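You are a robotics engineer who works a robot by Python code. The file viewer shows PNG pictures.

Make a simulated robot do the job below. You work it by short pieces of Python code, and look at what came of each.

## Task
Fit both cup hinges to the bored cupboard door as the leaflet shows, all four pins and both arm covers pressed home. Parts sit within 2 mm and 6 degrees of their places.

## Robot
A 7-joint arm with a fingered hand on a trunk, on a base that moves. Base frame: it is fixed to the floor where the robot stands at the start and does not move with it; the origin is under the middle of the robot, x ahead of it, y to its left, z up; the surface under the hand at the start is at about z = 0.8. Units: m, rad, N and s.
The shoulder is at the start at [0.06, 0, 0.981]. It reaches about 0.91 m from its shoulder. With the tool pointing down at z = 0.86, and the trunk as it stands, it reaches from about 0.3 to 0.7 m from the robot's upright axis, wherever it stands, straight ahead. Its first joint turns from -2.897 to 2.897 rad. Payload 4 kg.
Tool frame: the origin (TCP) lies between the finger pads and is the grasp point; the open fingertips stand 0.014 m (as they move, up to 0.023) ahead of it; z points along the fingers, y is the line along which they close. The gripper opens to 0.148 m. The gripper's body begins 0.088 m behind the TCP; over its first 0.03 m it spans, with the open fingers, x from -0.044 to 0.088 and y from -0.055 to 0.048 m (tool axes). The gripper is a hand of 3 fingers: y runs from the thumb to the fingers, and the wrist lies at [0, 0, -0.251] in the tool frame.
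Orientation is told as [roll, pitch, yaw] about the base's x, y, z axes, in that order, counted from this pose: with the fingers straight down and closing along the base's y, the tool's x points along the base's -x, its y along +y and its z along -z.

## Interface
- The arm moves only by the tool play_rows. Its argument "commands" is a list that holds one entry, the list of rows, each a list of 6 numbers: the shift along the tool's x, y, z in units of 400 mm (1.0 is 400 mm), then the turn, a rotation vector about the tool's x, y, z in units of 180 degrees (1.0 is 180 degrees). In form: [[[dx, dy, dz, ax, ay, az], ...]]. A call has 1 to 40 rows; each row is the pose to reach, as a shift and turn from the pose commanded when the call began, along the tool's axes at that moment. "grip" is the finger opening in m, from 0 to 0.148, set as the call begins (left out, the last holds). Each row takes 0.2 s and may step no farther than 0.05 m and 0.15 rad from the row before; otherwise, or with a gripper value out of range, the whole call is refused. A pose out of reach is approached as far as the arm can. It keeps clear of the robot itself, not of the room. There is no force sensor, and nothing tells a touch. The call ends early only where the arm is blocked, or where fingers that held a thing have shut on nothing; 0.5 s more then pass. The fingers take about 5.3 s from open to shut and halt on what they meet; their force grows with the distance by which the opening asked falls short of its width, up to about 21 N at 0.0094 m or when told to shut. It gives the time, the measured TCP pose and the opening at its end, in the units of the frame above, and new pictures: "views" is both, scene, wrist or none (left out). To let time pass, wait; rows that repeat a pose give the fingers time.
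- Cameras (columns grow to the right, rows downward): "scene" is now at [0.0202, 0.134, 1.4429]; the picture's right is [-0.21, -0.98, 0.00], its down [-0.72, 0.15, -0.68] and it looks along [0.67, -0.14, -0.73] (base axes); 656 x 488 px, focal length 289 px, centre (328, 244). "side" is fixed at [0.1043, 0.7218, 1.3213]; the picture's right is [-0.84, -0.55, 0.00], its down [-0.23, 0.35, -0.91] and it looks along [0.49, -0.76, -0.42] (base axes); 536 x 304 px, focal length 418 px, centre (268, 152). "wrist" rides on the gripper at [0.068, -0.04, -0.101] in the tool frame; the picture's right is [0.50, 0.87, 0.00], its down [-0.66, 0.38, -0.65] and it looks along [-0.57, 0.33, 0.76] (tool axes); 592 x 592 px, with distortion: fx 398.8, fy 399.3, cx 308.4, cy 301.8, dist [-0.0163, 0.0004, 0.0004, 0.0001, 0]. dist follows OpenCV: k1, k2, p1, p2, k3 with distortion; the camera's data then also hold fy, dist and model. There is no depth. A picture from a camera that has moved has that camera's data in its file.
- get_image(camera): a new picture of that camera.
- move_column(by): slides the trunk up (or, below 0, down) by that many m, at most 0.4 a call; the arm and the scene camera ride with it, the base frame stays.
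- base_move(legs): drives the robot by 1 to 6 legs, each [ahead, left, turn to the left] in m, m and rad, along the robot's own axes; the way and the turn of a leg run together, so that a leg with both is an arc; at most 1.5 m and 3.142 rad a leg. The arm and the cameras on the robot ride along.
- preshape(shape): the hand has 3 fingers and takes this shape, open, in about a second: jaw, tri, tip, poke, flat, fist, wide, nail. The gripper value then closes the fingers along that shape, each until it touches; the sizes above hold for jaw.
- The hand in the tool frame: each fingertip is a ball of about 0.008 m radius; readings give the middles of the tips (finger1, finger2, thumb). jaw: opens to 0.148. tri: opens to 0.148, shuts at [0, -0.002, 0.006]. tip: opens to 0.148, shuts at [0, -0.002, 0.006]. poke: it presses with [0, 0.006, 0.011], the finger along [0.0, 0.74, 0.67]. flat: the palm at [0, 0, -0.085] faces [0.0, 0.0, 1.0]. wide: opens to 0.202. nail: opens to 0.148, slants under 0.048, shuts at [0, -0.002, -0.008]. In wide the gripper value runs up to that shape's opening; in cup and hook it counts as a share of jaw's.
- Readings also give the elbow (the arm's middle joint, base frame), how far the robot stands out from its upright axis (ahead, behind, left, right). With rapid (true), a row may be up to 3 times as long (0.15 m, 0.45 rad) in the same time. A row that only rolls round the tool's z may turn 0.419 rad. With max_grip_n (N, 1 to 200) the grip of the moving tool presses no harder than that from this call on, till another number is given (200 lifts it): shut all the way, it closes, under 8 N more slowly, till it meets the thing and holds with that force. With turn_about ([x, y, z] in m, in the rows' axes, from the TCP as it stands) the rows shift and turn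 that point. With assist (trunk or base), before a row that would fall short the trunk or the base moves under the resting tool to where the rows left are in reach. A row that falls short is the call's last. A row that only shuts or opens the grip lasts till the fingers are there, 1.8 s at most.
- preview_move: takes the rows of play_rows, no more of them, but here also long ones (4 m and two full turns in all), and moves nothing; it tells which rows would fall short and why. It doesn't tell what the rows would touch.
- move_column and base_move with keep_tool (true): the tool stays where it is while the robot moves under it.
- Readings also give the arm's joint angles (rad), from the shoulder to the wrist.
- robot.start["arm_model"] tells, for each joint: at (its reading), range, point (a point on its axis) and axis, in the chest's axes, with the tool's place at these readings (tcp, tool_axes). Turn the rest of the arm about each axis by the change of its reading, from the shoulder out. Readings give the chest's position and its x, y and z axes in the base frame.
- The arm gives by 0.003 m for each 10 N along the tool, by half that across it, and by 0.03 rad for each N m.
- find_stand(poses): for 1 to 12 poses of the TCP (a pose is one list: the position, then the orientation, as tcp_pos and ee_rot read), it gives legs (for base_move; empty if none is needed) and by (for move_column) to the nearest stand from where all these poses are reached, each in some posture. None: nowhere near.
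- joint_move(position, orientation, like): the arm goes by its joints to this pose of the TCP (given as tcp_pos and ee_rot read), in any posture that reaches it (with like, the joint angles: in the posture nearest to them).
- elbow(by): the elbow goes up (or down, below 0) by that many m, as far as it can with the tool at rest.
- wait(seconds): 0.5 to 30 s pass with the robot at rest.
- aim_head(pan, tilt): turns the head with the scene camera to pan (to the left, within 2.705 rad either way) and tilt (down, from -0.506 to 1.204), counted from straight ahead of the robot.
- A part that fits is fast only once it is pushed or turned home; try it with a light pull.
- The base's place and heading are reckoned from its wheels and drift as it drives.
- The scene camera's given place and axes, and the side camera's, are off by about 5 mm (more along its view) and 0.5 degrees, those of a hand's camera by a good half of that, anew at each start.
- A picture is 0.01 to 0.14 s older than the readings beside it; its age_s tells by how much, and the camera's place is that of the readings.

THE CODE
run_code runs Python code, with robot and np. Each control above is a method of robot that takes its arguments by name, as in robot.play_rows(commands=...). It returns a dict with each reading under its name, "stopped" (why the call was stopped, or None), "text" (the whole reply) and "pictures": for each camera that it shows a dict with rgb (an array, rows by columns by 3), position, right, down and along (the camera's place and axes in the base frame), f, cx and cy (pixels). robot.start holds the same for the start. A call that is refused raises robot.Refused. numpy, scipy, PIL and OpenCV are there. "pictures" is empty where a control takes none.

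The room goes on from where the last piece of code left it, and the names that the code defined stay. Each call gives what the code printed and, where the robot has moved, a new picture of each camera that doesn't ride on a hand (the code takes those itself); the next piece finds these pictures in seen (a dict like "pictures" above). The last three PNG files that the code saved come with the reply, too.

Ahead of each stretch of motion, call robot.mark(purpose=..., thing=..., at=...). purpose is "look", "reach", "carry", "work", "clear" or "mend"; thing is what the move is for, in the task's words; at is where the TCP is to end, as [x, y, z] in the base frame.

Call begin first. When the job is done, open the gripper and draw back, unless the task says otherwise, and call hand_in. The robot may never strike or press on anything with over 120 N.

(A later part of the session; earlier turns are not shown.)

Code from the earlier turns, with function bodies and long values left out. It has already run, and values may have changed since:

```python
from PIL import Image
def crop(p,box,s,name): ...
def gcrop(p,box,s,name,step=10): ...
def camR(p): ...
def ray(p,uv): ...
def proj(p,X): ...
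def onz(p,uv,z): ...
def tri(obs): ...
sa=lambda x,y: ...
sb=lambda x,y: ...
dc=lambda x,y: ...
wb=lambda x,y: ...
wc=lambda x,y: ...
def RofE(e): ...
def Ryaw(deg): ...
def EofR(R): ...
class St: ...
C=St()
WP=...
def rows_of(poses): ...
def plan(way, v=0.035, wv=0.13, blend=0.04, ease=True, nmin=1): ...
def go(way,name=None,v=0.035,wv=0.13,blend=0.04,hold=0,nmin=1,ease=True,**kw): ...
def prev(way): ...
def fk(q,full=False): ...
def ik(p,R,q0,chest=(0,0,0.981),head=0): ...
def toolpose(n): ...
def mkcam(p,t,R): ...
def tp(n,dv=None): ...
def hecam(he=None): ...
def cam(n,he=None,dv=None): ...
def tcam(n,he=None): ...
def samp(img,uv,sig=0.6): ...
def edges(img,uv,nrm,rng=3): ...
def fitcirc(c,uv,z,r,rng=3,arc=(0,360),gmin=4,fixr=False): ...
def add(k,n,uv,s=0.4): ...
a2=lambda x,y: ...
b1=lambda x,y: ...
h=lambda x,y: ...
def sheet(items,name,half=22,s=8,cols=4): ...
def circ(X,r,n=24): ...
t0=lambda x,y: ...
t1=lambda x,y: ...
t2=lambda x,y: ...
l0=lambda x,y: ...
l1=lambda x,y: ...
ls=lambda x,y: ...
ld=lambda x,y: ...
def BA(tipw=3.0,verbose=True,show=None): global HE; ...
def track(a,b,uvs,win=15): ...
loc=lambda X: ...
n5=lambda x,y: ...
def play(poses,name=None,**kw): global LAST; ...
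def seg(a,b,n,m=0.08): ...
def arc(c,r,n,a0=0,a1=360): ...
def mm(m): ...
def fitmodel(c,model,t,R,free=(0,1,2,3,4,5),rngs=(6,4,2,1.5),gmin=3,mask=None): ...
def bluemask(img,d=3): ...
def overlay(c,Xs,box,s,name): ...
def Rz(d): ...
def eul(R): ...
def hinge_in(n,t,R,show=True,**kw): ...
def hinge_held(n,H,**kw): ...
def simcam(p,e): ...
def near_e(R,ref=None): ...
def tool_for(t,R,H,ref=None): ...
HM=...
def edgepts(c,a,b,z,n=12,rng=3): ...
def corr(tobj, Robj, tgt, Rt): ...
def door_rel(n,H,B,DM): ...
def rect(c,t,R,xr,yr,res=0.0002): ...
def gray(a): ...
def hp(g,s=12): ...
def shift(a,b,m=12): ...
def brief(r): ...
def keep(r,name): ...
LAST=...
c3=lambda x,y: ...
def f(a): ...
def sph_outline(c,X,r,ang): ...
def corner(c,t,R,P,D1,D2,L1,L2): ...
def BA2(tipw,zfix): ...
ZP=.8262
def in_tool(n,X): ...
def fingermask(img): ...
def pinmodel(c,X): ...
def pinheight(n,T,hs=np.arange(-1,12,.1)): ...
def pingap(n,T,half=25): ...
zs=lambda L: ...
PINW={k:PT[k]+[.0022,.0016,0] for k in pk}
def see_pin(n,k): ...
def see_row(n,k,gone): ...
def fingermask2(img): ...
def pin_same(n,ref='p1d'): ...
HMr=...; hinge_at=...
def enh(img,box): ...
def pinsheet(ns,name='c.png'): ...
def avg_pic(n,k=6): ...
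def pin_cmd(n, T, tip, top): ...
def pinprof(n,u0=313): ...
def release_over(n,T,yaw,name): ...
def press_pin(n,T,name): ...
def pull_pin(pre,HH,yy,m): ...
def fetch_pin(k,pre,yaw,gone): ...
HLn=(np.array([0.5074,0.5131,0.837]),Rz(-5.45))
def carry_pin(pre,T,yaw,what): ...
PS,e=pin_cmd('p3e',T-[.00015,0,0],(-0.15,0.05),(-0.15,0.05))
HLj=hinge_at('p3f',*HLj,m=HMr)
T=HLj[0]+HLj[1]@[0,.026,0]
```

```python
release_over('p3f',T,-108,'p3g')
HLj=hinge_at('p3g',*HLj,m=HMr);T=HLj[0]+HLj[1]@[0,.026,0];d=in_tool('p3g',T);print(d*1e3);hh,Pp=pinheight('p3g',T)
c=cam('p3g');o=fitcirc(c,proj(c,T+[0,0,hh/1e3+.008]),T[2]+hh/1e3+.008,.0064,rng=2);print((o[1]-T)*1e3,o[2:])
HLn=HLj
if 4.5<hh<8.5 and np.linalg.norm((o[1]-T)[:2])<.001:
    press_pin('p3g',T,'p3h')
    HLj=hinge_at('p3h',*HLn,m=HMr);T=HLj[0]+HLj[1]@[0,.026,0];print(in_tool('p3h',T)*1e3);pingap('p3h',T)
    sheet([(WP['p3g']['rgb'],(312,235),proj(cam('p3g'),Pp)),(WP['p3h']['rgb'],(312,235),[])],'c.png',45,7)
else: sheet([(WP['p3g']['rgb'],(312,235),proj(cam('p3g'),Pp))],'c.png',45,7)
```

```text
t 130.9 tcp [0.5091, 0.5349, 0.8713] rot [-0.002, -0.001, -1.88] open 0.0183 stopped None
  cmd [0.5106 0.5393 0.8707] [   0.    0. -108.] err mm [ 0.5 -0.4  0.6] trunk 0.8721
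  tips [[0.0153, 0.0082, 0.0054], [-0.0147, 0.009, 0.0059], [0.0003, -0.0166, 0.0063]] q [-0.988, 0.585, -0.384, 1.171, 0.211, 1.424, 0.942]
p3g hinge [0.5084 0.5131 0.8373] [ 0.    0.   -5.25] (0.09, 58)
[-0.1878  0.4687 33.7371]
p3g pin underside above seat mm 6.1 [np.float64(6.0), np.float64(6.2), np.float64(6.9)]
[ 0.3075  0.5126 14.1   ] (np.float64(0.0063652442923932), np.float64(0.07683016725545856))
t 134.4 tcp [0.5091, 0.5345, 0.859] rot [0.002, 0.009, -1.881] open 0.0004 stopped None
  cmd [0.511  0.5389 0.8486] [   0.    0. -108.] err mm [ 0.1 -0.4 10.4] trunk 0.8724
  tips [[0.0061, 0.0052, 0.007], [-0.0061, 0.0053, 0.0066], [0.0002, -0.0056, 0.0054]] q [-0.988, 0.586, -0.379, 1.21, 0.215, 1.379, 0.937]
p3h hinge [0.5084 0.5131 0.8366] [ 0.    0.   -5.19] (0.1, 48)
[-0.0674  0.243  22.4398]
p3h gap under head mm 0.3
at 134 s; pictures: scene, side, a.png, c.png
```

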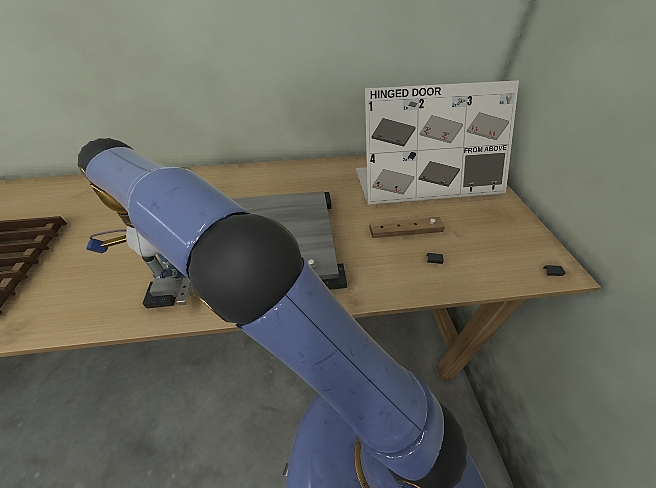

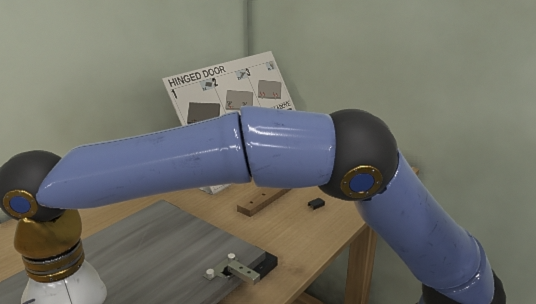

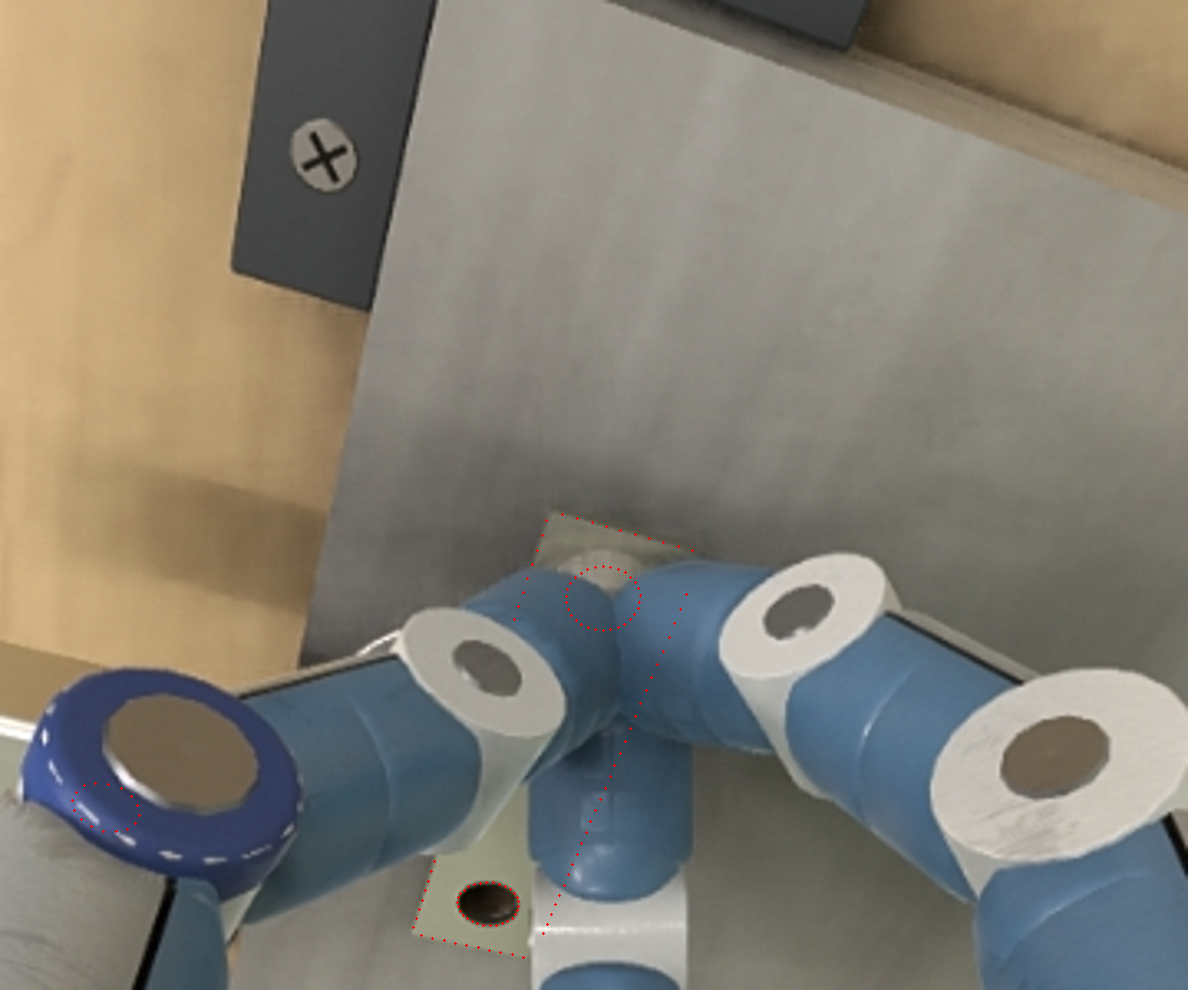

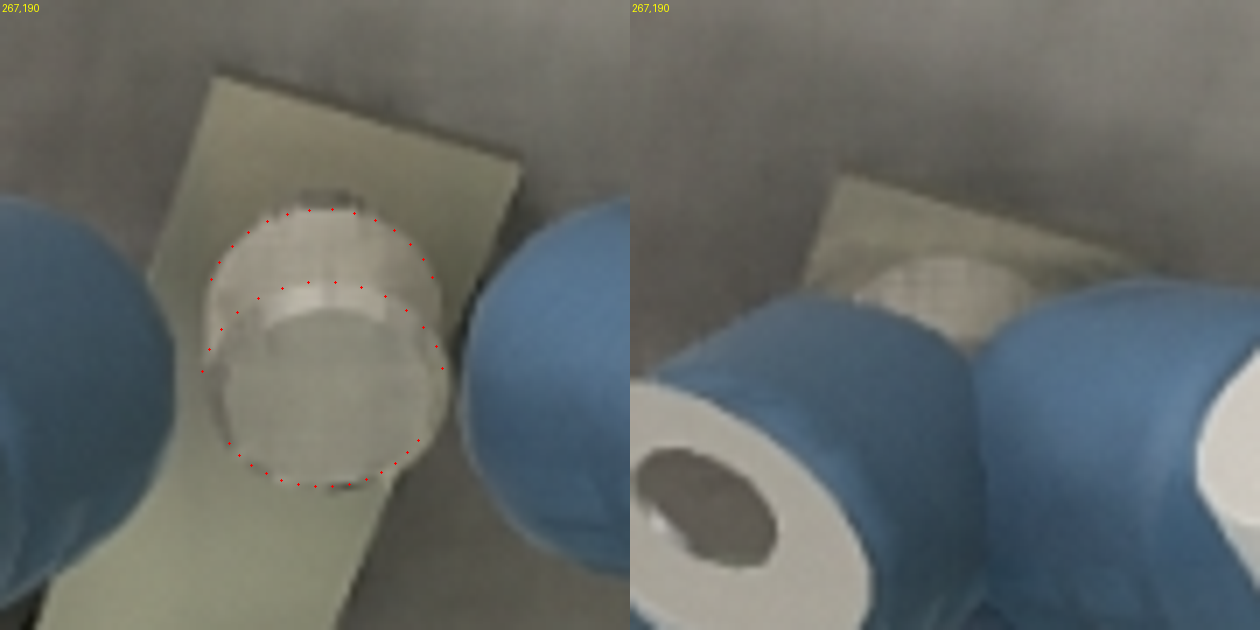

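```python
P_press=C.p.copy()
play([(C.p-[0,0,d],C.e) for d in (.0015,.003,.003)],name='p3k')
HLj=hinge_at('p3k',*HLn,m=HMr,show=False);T=HLj[0]+HLj[1]@[0,.026,0];print('>>',in_tool('p3k',T)*1e3);pingap('p3k',T)
def pull_pin(pre,HH,yy,m,P,low=.0030):
    x,y,z=P;zs=lambda L:[((x,y,z+d),C.e) for d in L]   # z+0.0105 is the height of contact with the head
    play(zs([.005,.0125]))
    play(zs([.0125,.0125,.012,.008,.0045,low]),name=pre+'l',grip=0.021)
    Hj=hinge_at(pre+'l',*HH,m=m,show=False);T=Hj[0]+Hj[1]@[0,yy,0];print('>>',in_tool(pre+'l',T)*1e3);pinheight(pre+'l',T)
    play(zs([low]*5+[low+.0014,low+.0028,low+.0028]),name=pre+'m',grip=0.0,max_grip_n=7)
    Hj=hinge_at(pre+'m',*HH,m=m);T=Hj[0]+Hj[1]@[0,yy,0];print('>>',in_tool(pre+'m',T)*1e3);hh,Pp=pinheight(pre+'m',T)
    m0=pinmodel(cam(pre+'m'),T)[:,:3]
    sheet([(WP[pre+'l']['rgb'],(312,245),[]),(WP[pre+'m']['rgb'],(312,245),proj(cam(pre+'m'),T+m0))],'c.png',40,7)
pull_pin('p3',HLn,.026,HMr,P_press)
```

```text
t 135.1 tcp [0.5092, 0.5344, 0.859] rot [0.002, 0.009, -1.881] open 0.0004 stopped None
  cmd [0.511  0.5389 0.8456] [   0.    0. -108.] err mm [ 0.2 -0.5 13.4] trunk 0.8724
  tips [[0.0061, 0.0052, 0.007], [-0.0054, 0.0045, 0.0064], [0.0002, -0.0056, 0.0054]] q [-0.988, 0.585, -0.379, 1.211, 0.215, 1.375, 0.937]
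p3k hinge [0.5086 0.513  0.8367] [ 0.    0.   -5.17] (0.09, 49)
>> [-0.0066  0.2765 22.2586]
p3k gap under head mm 0.3
t 136.0 tcp [0.5094, 0.5344, 0.8594] rot [-0.003, -0.002, -1.882] open 0.0004 stopped None
  cmd [0.511  0.5389 0.8611] [   0.    0. -108.] err mm [ 0.4 -0.5 -1.7] trunk 0.8713
  tips [[0.0053, 0.0042, 0.0065], [-0.0058, 0.0034, 0.0073], [0.0002, -0.0056, 0.0054]] q [-0.986, 0.586, -0.377, 1.201, 0.211, 1.393, 0.941]
t 138.0 tcp [0.5086, 0.5352, 0.852] rot [-0.001, -0.002, -1.882] open 0.0217 stopped None
  cmd [0.511  0.5389 0.8516] [   0.    0. -108.] err mm [-0.4  0.3  0.4] trunk 0.8717
  tips [[0.0157, 0.0089, 0.0055], [-0.0161, 0.0093, 0.0064], [-0.0002, -0.0179, 0.007]] q [-0.986, 0.592, -0.375, 1.218, 0.211, 1.37, 0.939]
p3l hinge [0.5078 0.513  0.8365] [ 0.    0.   -5.24] (0.1, 60)
>> [ 0.2351 -0.3256 15.49  ]
p3l pin underside above seat mm 0.6 [np.float64(0.3), np.float64(0.7), np.float64(0.7)]
t 140.9 tcp [0.5104, 0.5341, 0.8569] rot [0.0, 0.0, -1.882] open 0.01 stopped None
  cmd [0.511  0.5389 0.8544] [   0.    0. -108.] err mm [ 1.4 -0.8  2.5] trunk 0.8717
  tips [[0.0068, 0.0033, 0.0034], [-0.0068, 0.0042, 0.0034], [0.0002, -0.0092, 0.0047]] q [-0.986, 0.59, -0.375, 1.211, 0.209, 1.377, 0.941]
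p3m hinge [0.5088 0.5132 0.8377] [ 0.    0.   -5.08] (0.1, 49)
>> [ 0.042  -0.6319 18.7861]
p3m pin underside above seat mm 0.1 [np.float64(0.1), np.float64(-0.6), np.float64(-0.7)]
at 141 s; pictures: scene, side, a.png, c.png
```

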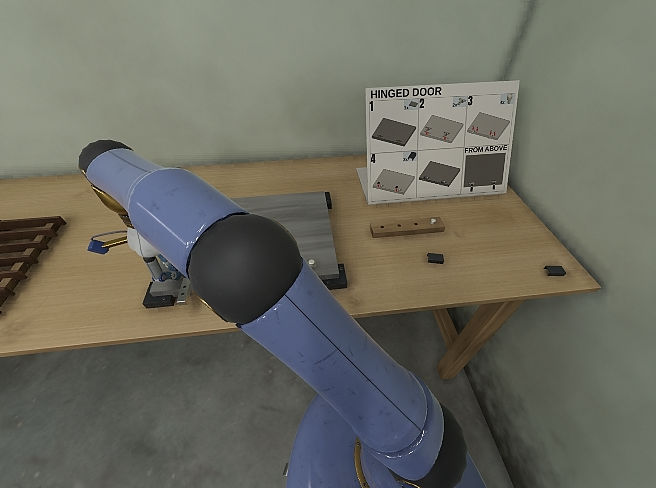

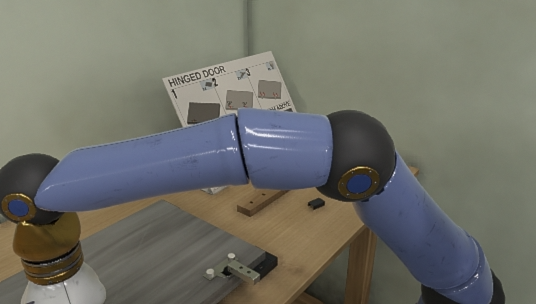

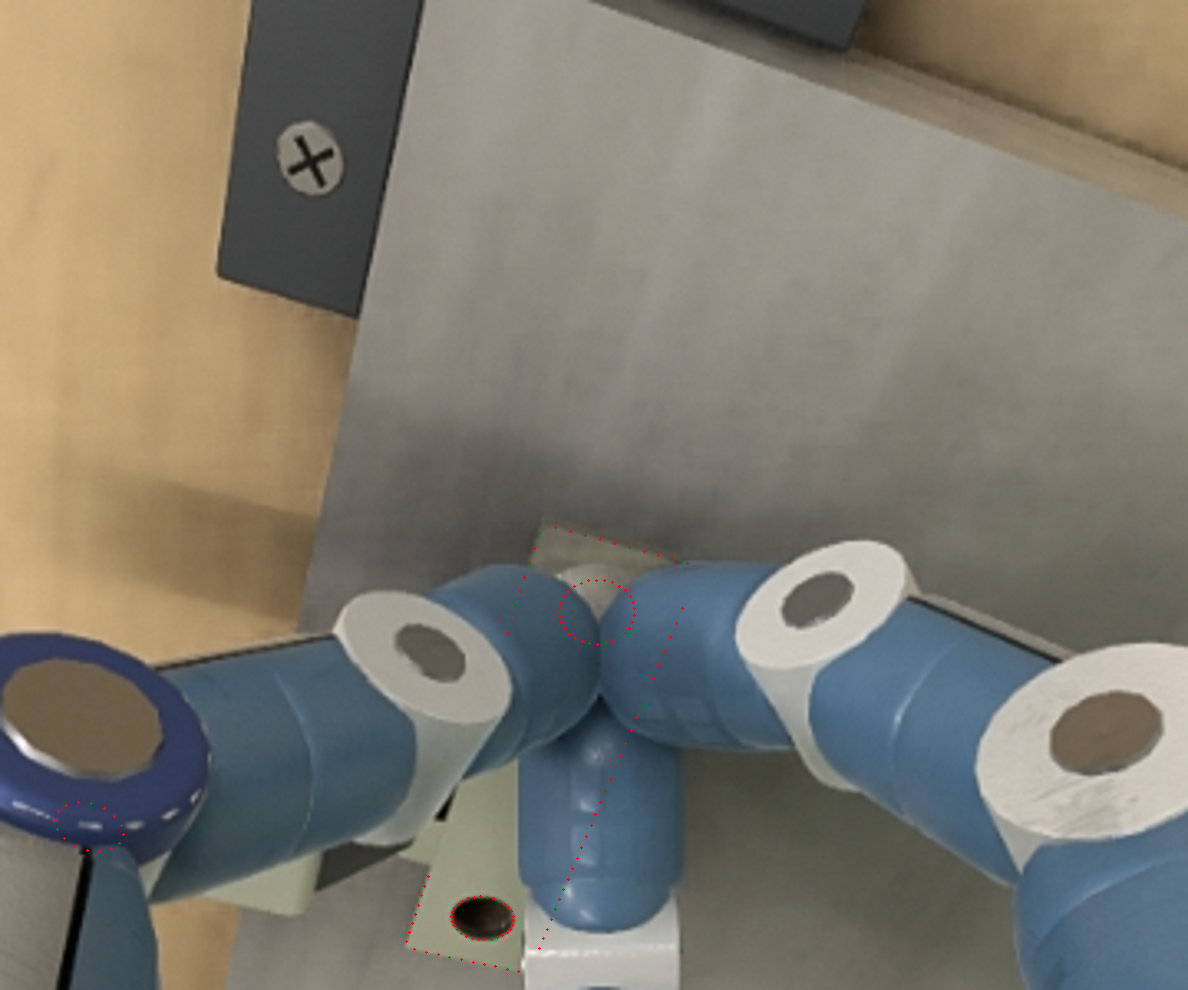

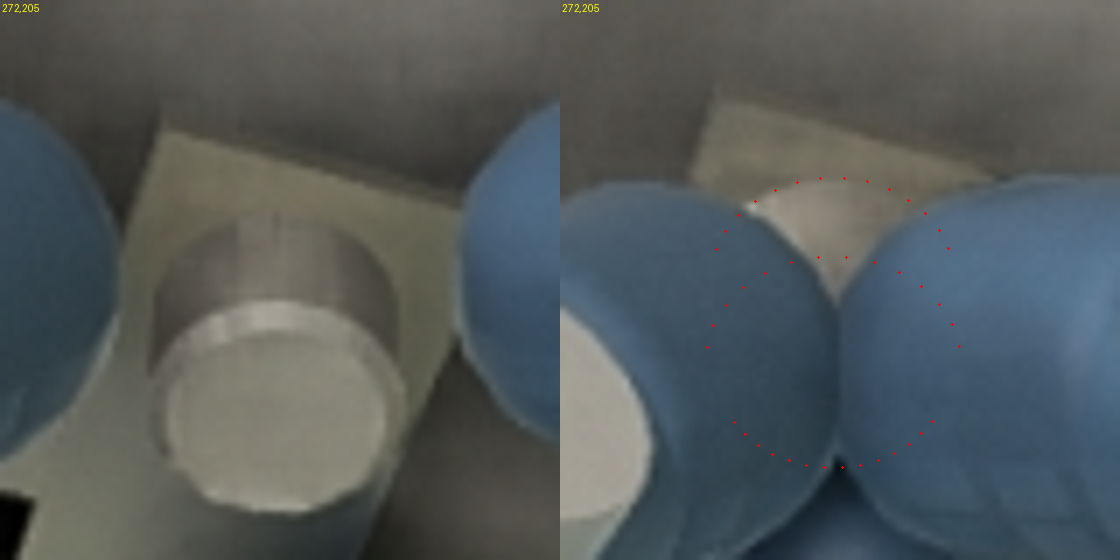

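```python
def fetch_pin(k,pre,yaw,gone):
    X=PINW[k]+[-.001,.0008,0]
    robot.mark(purpose='reach',thing='fourth pin',at=[X[0],X[1],0.832])
    go([((C.p[0],C.p[1],0.892),None),((X[0]-.003,X[1]+.012,0.888),yaw),((X[0],X[1],0.862),yaw)],name=pre+'a',v=0.04,grip=0.028,blend=0.018,hold=1)
    avg_pic(pre+'a',8)
    X=see_row(pre+'a',k,gone);d=X-tp(pre+'a')[0]
    if np.linalg.norm(d[:2])>0.004 or abs(d[2]+.037)>.003: print('unexpected');return None
    G=C.p+d+[0,0,.0057]
    go([(G+[0,0,.015],yaw),(G,yaw)],name=pre+'b',v=0.009,blend=0.005,hold=1)
    avg_pic(pre+'b',8)
    return see_row(pre+'b',k,gone)
X=fetch_pin('pin4','p4',-84,['pin1','pin2','pin3'])
crop(WP['p4a'],(0,0,592,592),2,'b.png')
```

```text
t 145.3 tcp [0.5682, -0.0819, 0.8625] rot [0.001, 0.003, -1.466] open 0.0287 stopped None
  cmd [ 0.5694 -0.0768  0.862 ] [  0.   0. -84.] err mm [ 0.8 -1.1  0.5] trunk 0.8711
  tips [[0.0192, 0.0111, 0.0056], [-0.0189, 0.0103, 0.006], [0.0003, -0.0224, 0.0062]] q [0.103, 0.543, -0.627, 1.326, 0.316, 1.37, -0.827]
p4a pin4 [ 0.5694 -0.0767  0.8262] (0.18, 42) [ 0.5694 -0.0766  0.8262] 6.43 tool [ 0.4253 -0.7057 36.7596]
p4a row [ 0.5698 -0.0771  0.8252] [ 0.    0.   -0.09] (0.1, 94) pin in tool [-0.0395 -0.4302 37.7119]
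t 146.7 tcp [0.5679, -0.0803, 0.8324] rot [0.003, 0.001, -1.468] open 0.0291 stopped None
  cmd [ 0.569  -0.0768  0.83  ] [  0.   0. -84.] err mm [0.9 0.5 2.4] trunk 0.8712
  tips [[0.0192, 0.0111, 0.0056], [-0.0189, 0.0103, 0.006], [0.0003, -0.0224, 0.0062]] q [0.101, 0.557, -0.613, 1.401, 0.326, 1.281, -0.838]
p4b pin4 [ 0.5694 -0.0769  0.8262] (0.1, 42) [ 0.5693 -0.0769  0.8262] 6.48 tool [-0.0517  0.1043  6.4121]
p4b row [ 0.5695 -0.077   0.826 ] [ 0.    0.   -0.12] (0.2, 96) pin in tool [-0.1852  0.1844  6.6261]
at 147 s; pictures: scene, side, a.png, b.png
```

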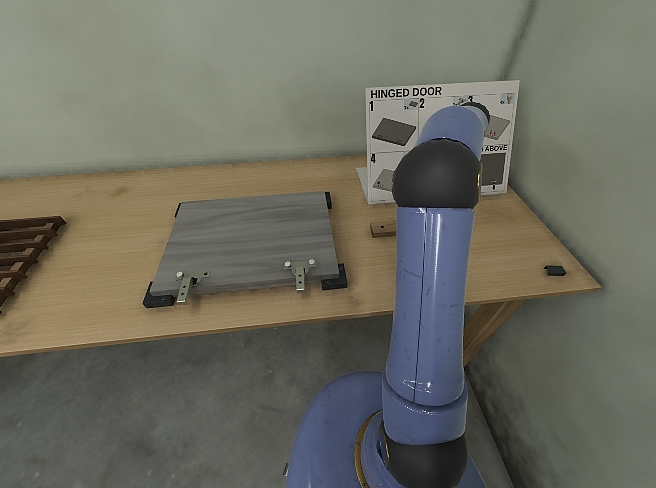

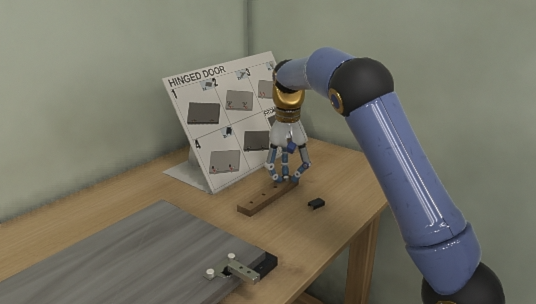

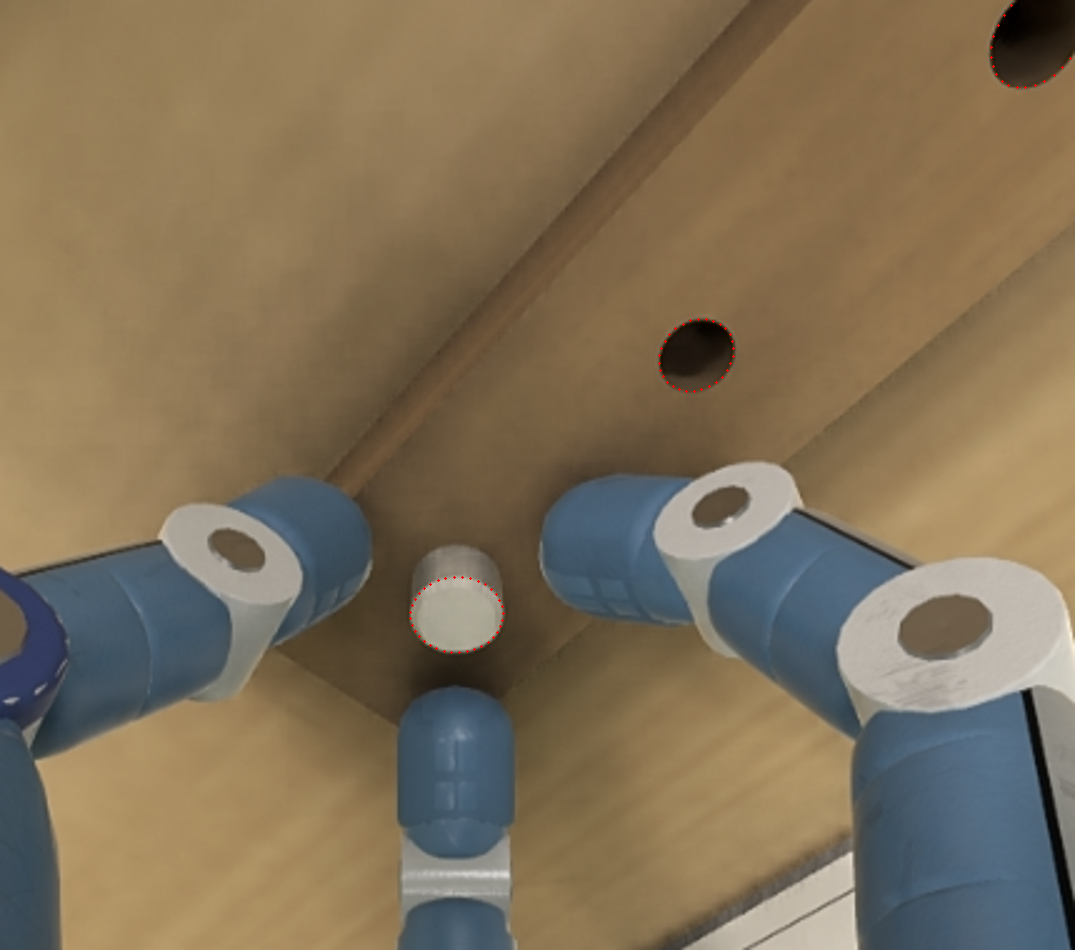

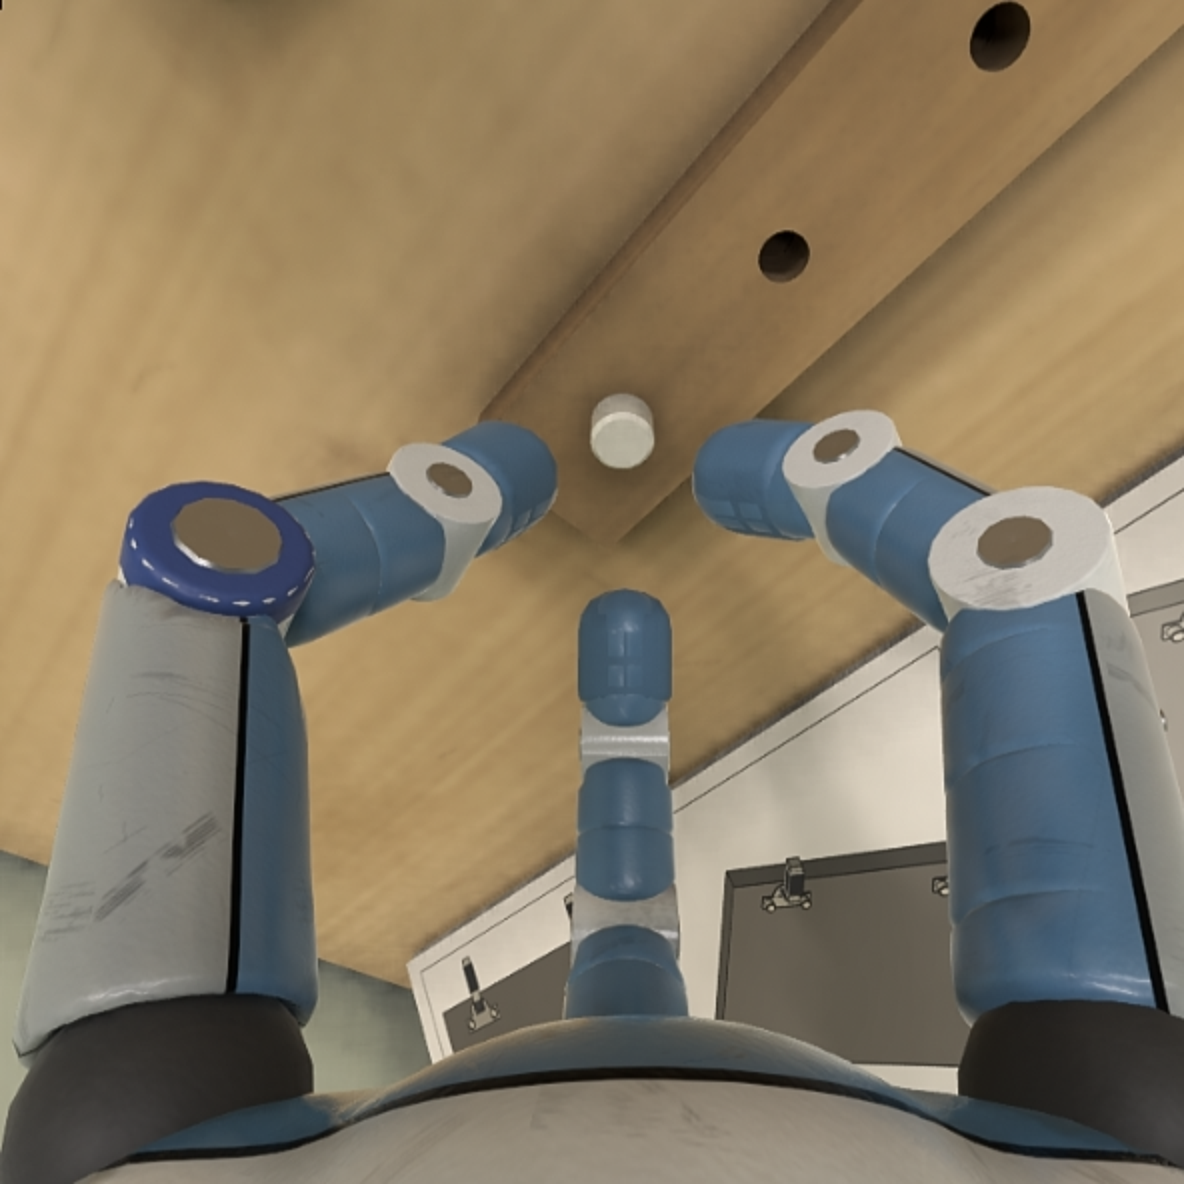

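```python
HLn=(np.array([0.5084,0.5131,0.837]),Rz(-5.25))
if carry_pin('p4',HLn[0]+HLn[1]@[0,-.026,0],-84,'fourth pin to the left hinge'):
    HLj=hinge_at('p4e',*HLn,m=np.vstack([HMr,HM[-32:]]));T=HLj[0]+HLj[1]@[0,-.026,0];print(in_tool('p4e',T)*1e3)
    pinheight('p4e',HLj[0]+HLj[1]@[0,.026,0])
    sheet([(WP[n]['rgb'],(312,245),[]) for n in ('p3e','p4e')],'b.png',45,7);pinsheet(['p3e','p4c','p4e'])
```

```text
t 149.1 tcp [0.5684, -0.0801, 0.832] rot [0.003, 0.001, -1.466] open 0.0144 stopped None
  cmd [ 0.569  -0.0768  0.83  ] [  0.   0. -84.] err mm [1.4 0.7 2. ] trunk 0.8712
  tips [[0.0093, 0.0045, 0.0045], [-0.0095, 0.0047, 0.0047], [-0.0006, -0.0144, 0.005]] q [0.101, 0.557, -0.613, 1.401, 0.326, 1.281, -0.838]
p4c [(240.2, 28), (244.5, -3), (252.5, 12), (257.8, 5), (275.0, -4), (279.0, -42)]
unexpected opening
at 149 s; pictures: scene, side
```

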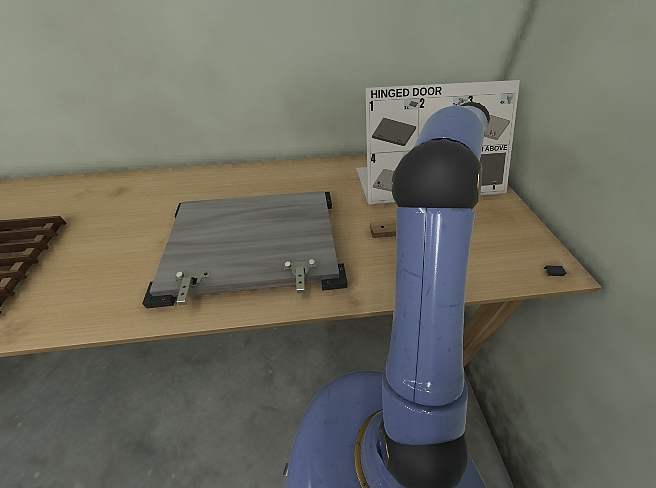

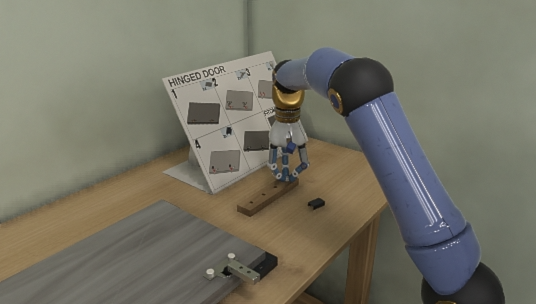

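```python
keep(robot.get_image(camera='wrist'),'p4c2')
sheet([(WP[n]['rgb'],(312,260),[]) for n in ('p2c','p4c2')],'b.png',70,4,2)
crop(robot.get_image(camera='side')['pictures']['side'],(250,145,330,205),12,'c.png')
```

```text
at 149 s; pictures: b.png, c.png
```

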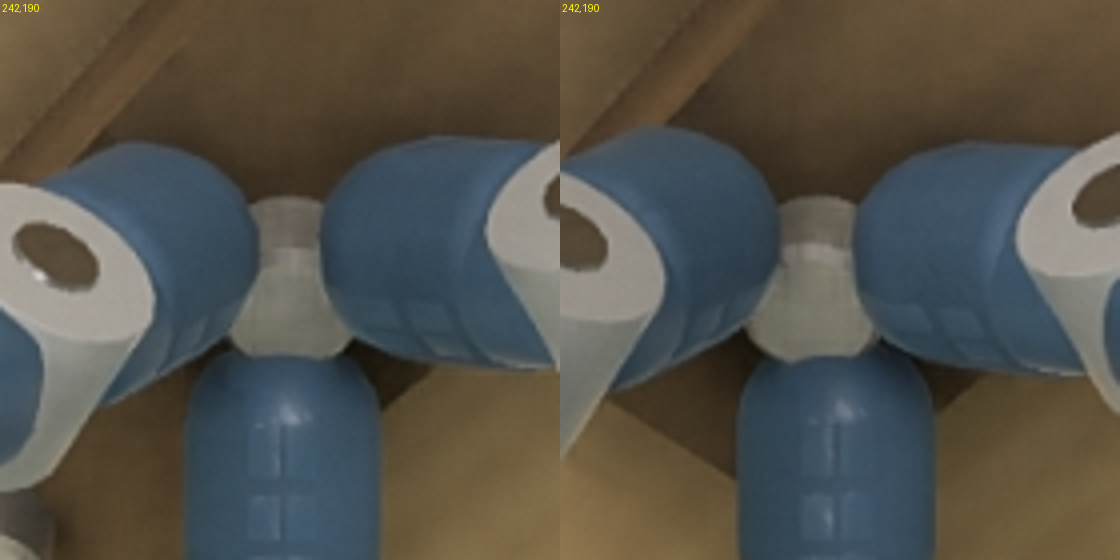

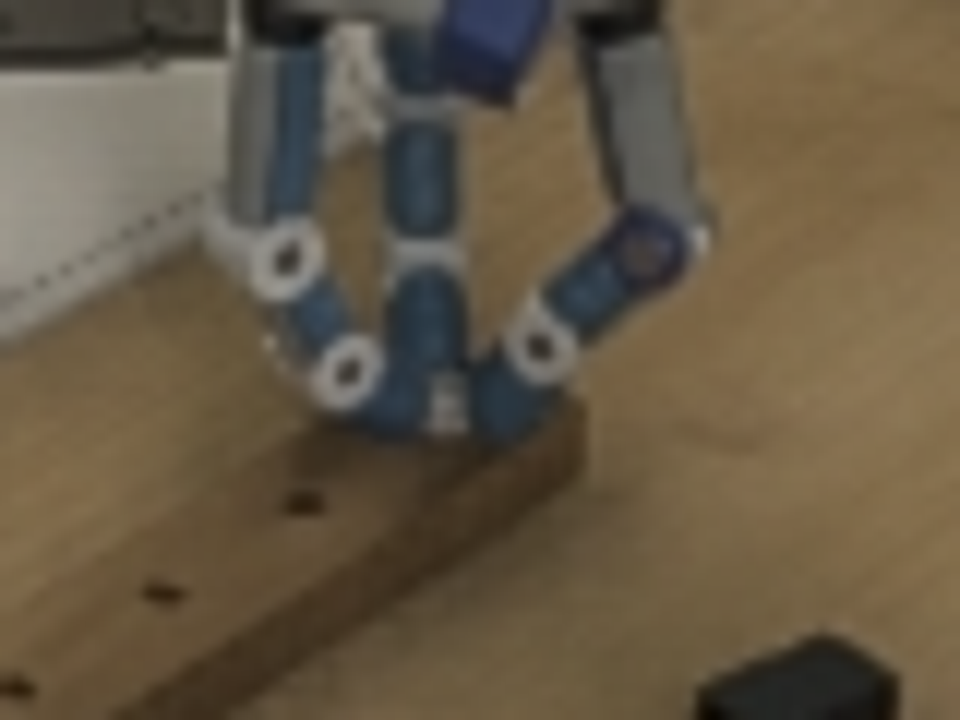

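```python
for n in ('p4b','p4c2'):
    c=tcam(n);cw=cam(n)
    o=fitcirc(cw,(408,162),ZP-.008,.00455,rng=8);print(n,'hole',o[0],in_tool(n,o[1])*1e3)
print(track(WP['p4b']['rgb'],WP['p4c2']['rgb'],[(397,470),(240,505),(362,465)],25)-[(397,470),(240,505),(362,465)])
A=WP['p4b']['rgb'];B=WP['p4c2']['rgb'];Image.fromarray(np.hstack([A,B])).save('a.png')
sheet([(WP[n]['rgb'],(312,255),[]) for n in ('p4b','p4c2')],'b.png',35,9,2)
```

```text
p4b hole [408.7769 162.8012] [43.8545  8.7644 14.4523]
p4c2 hole [407.5536 163.0481] [43.6935  8.3144 14.0389]
[[-0.7113  0.7867]
 [-0.5281  0.3467]
 [-2.1049  5.5661]]
at 149 s; pictures: a.png, b.png
```

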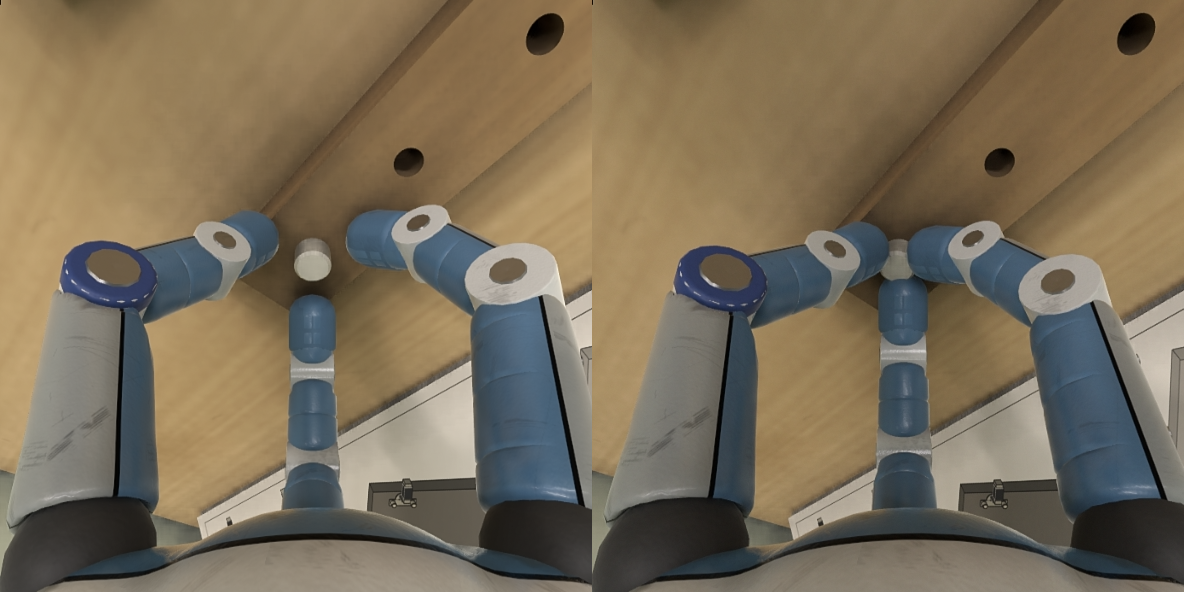

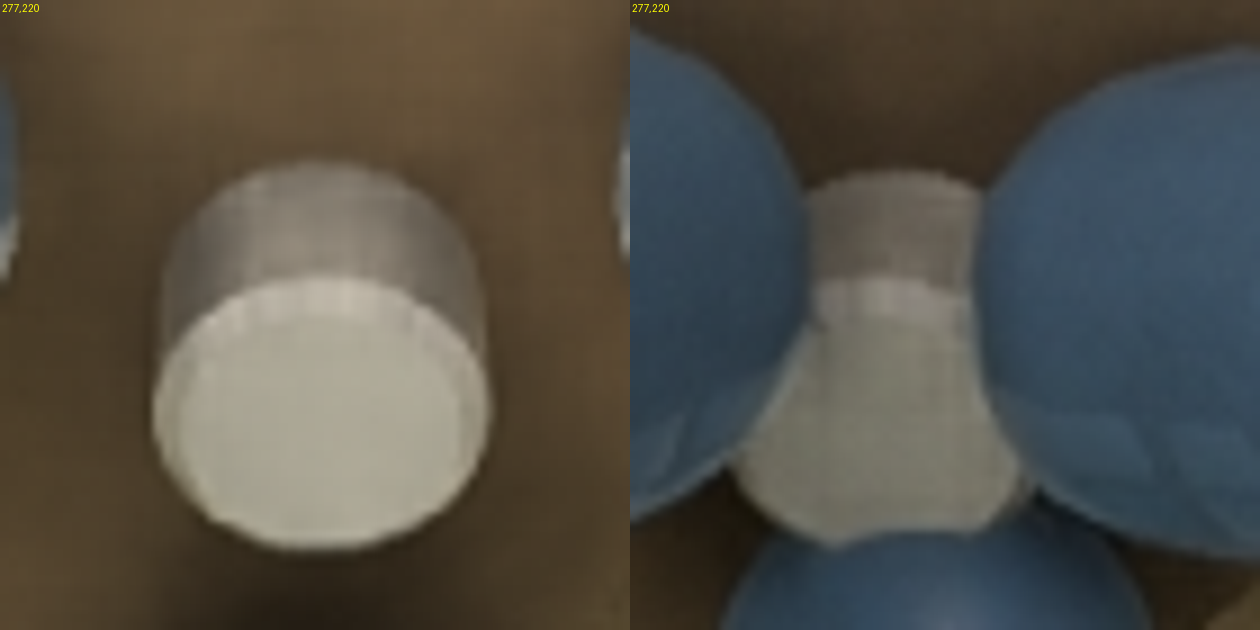

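```python
G=C.p+RofE(C.e)@[-.0001,-.0002,-.0009]
robot.mark(purpose='mend',thing='fourth pin, pinched askew',at=G.tolist())
play([(G,C.e)]*2,name='p4b2',grip=0.021)
X=see_row('p4b2','pin4',['pin1','pin2','pin3'])
play([(C.p,C.e)]*4,name='p4c',grip=0.0,max_grip_n=6);pinprof('p4c')
sheet([(WP[n]['rgb'],(312,255),[]) for n in ('p4b2','p4c')],'b.png',35,9,2)
```

```text
t 150.6 tcp [0.5688, -0.0806, 0.8327] rot [0.001, 0.001, -1.466] open 0.0195 stopped None
  cmd [ 0.5688 -0.0769  0.8309] [  0.   0. -84.] err mm [2.  0.3 1.8] trunk 0.8711
  tips [[0.012, 0.0059, 0.0056], [-0.0144, 0.0072, 0.0051], [-0.0006, -0.0158, 0.0052]] q [0.101, 0.557, -0.613, 1.401, 0.325, 1.281, -0.838]
p4b2 pin4 [ 0.5698 -0.0788  0.8262] (0.11, 37) [ 0.5698 -0.0788  0.8262] 6.47 tool [-1.1087 -0.4699  6.7303]
p4b2 row [ 0.5698 -0.0788  0.8262] [ 0.    0.   -0.08] (0.2, 51) pin in tool [-1.1187 -0.464   6.7462]
t 152.2 tcp [0.5689, -0.0803, 0.8332] rot [0.001, 0.003, -1.466] open 0.0114 stopped None
  cmd [ 0.5688 -0.0769  0.8309] [  0.   0. -84.] err mm [2.1 0.6 2.3] trunk 0.8711
  tips [[0.0088, 0.0052, 0.0053], [-0.0114, 0.0057, 0.0055], [-0.0003, -0.0123, 0.0059]] q [0.101, 0.557, -0.613, 1.401, 0.325, 1.283, -0.838]
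p4c [(231.0, -3), (239.9, 25), (252.8, 15), (259.1, -6), (266.1, 3), (279.1, -34)]
at 152 s; pictures: scene, side, a.png, b.png
```

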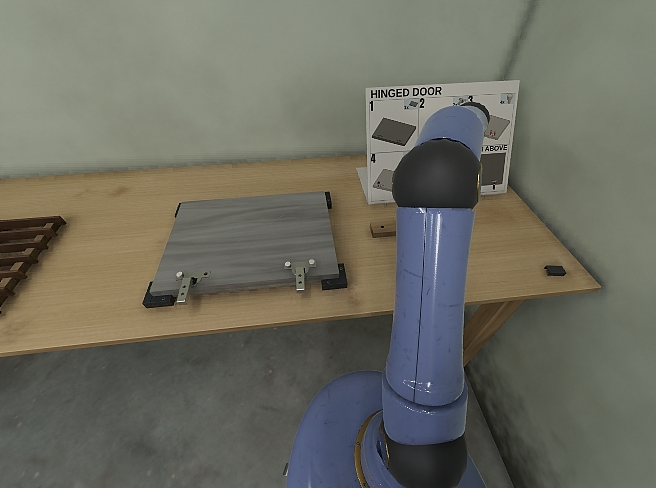

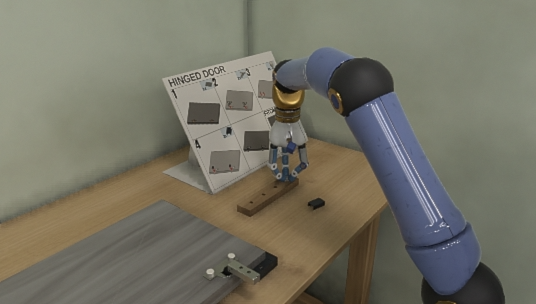

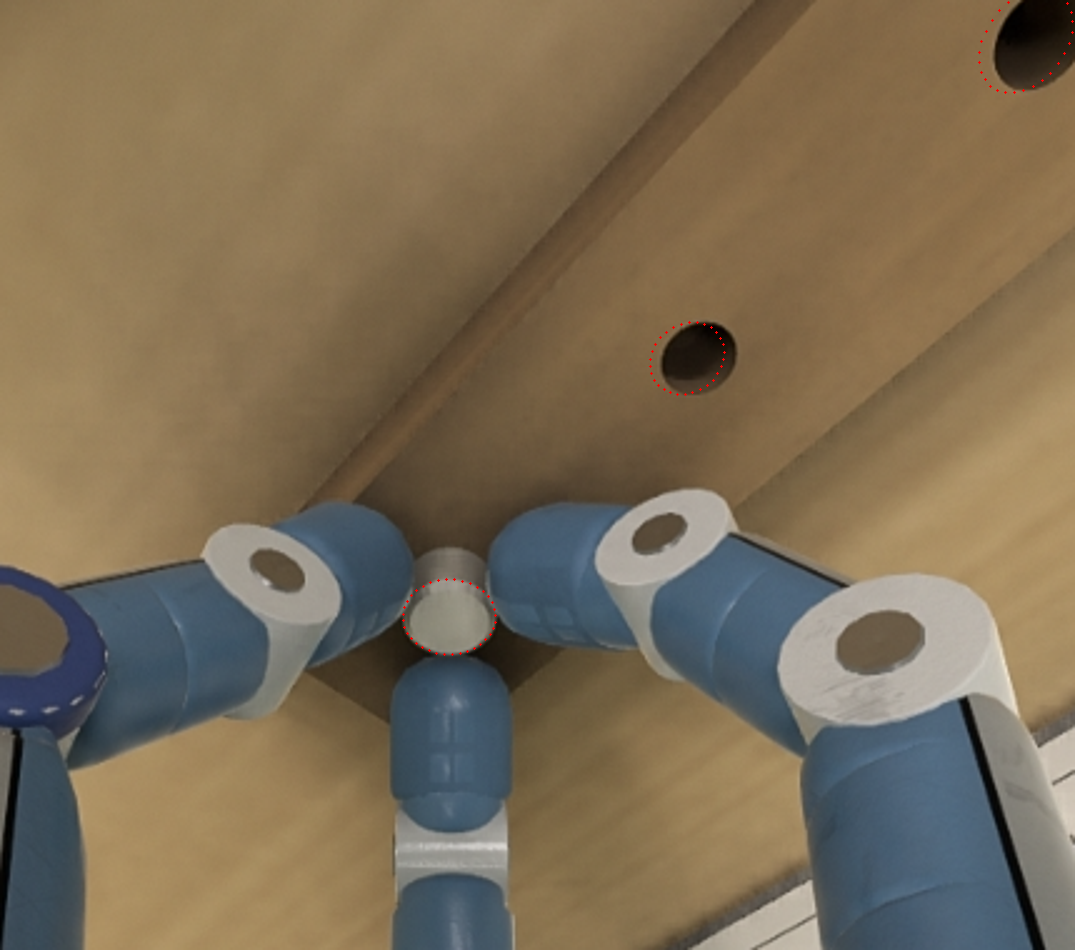

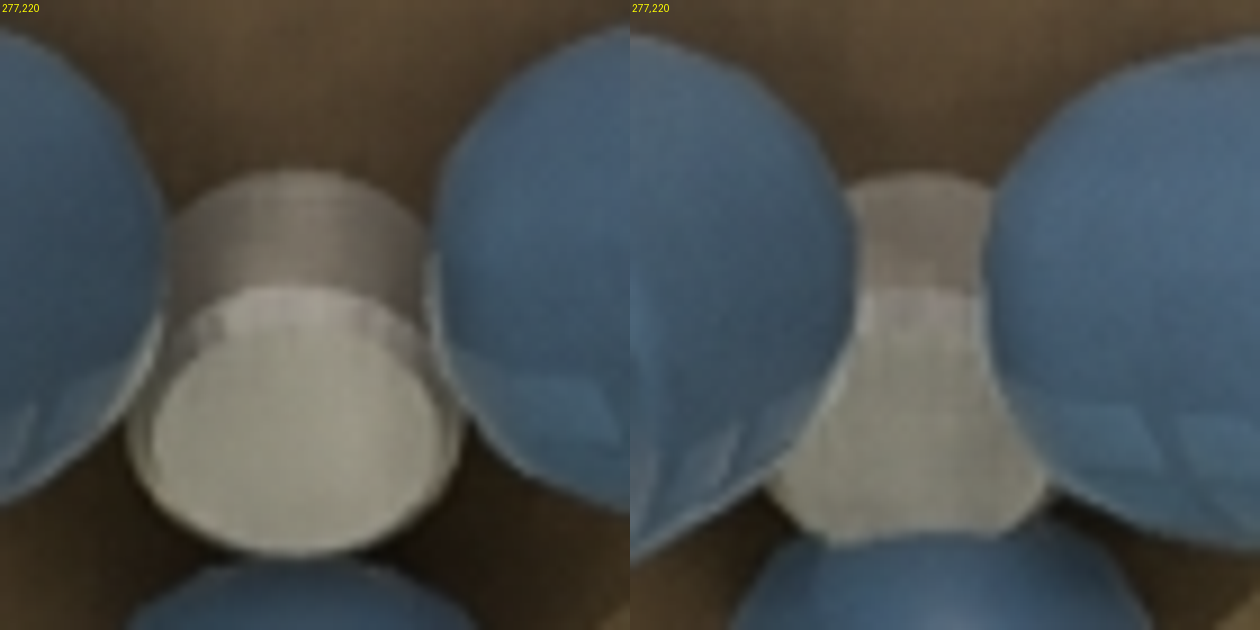

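```python
T=HLn[0]+HLn[1]@[0,-.026,0];yaw=-84
robot.mark(purpose='carry',thing='fourth pin to the left hinge',at=[T[0],T[1],0.856])
ps=[(C.p+[0,0,d],C.e) for d in (.002,.006,.012,.019)]
sv=C.p.copy();C.p=ps[-1][0];ps+=plan([(sv+[0,0,.058],yaw),((T[0],T[1],0.889),yaw),((T[0],T[1]+.0004,0.874),yaw)],v=0.04,blend=0.03);C.p=sv
play(ps+[ps[-1]],name='p4e');avg_pic('p4e',5);pinprof('p4e',311)
HLj=hinge_at('p4e',*HLn,m=np.vstack([HMr,HM[-32:]]));T=HLj[0]+HLj[1]@[0,-.026,0];print(in_tool('p4e',T)*1e3)
pinheight('p4e',HLj[0]+HLj[1]@[0,.026,0])
sheet([(WP[n]['rgb'],(312,245),[]) for n in ('p3e','p4e')],'b.png',45,7);pinsheet(['p3e','p4c','p4e'])
```

```text
t 157.2 tcp [0.5045, 0.4834, 0.8751] rot [0.001, 0.001, -1.466] open 0.0114 stopped None
  cmd [0.506  0.4876 0.874 ] [  0.   0. -84.] err mm [ 0.5 -0.2  1.1] trunk 0.871
  tips [[0.01, 0.0052, 0.005], [-0.0116, 0.0061, 0.0059], [-0.0003, -0.0123, 0.0059]] q [-0.916, 0.443, -0.321, 1.372, 0.14, 1.347, 0.489]
p4e [(226.1, 16), (229.7, 25), (239.3, 3), (242.4, -4), (252.2, 9), (256.5, 9), (259.1, -5), (266.1, 3), (275.0, -7), (278.8, -39)]
p4e hinge [0.5092 0.5134 0.8374] [ 0.    0.   -5.21] (0.1, 109)
[-0.2504  0.7261 37.1226]
p4e pin underside above seat mm -0.2 [np.float64(-0.4), np.float64(-0.1), np.float64(-0.2)]
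at 157 s; pictures: scene, side, a.png, b.png, c.png
```

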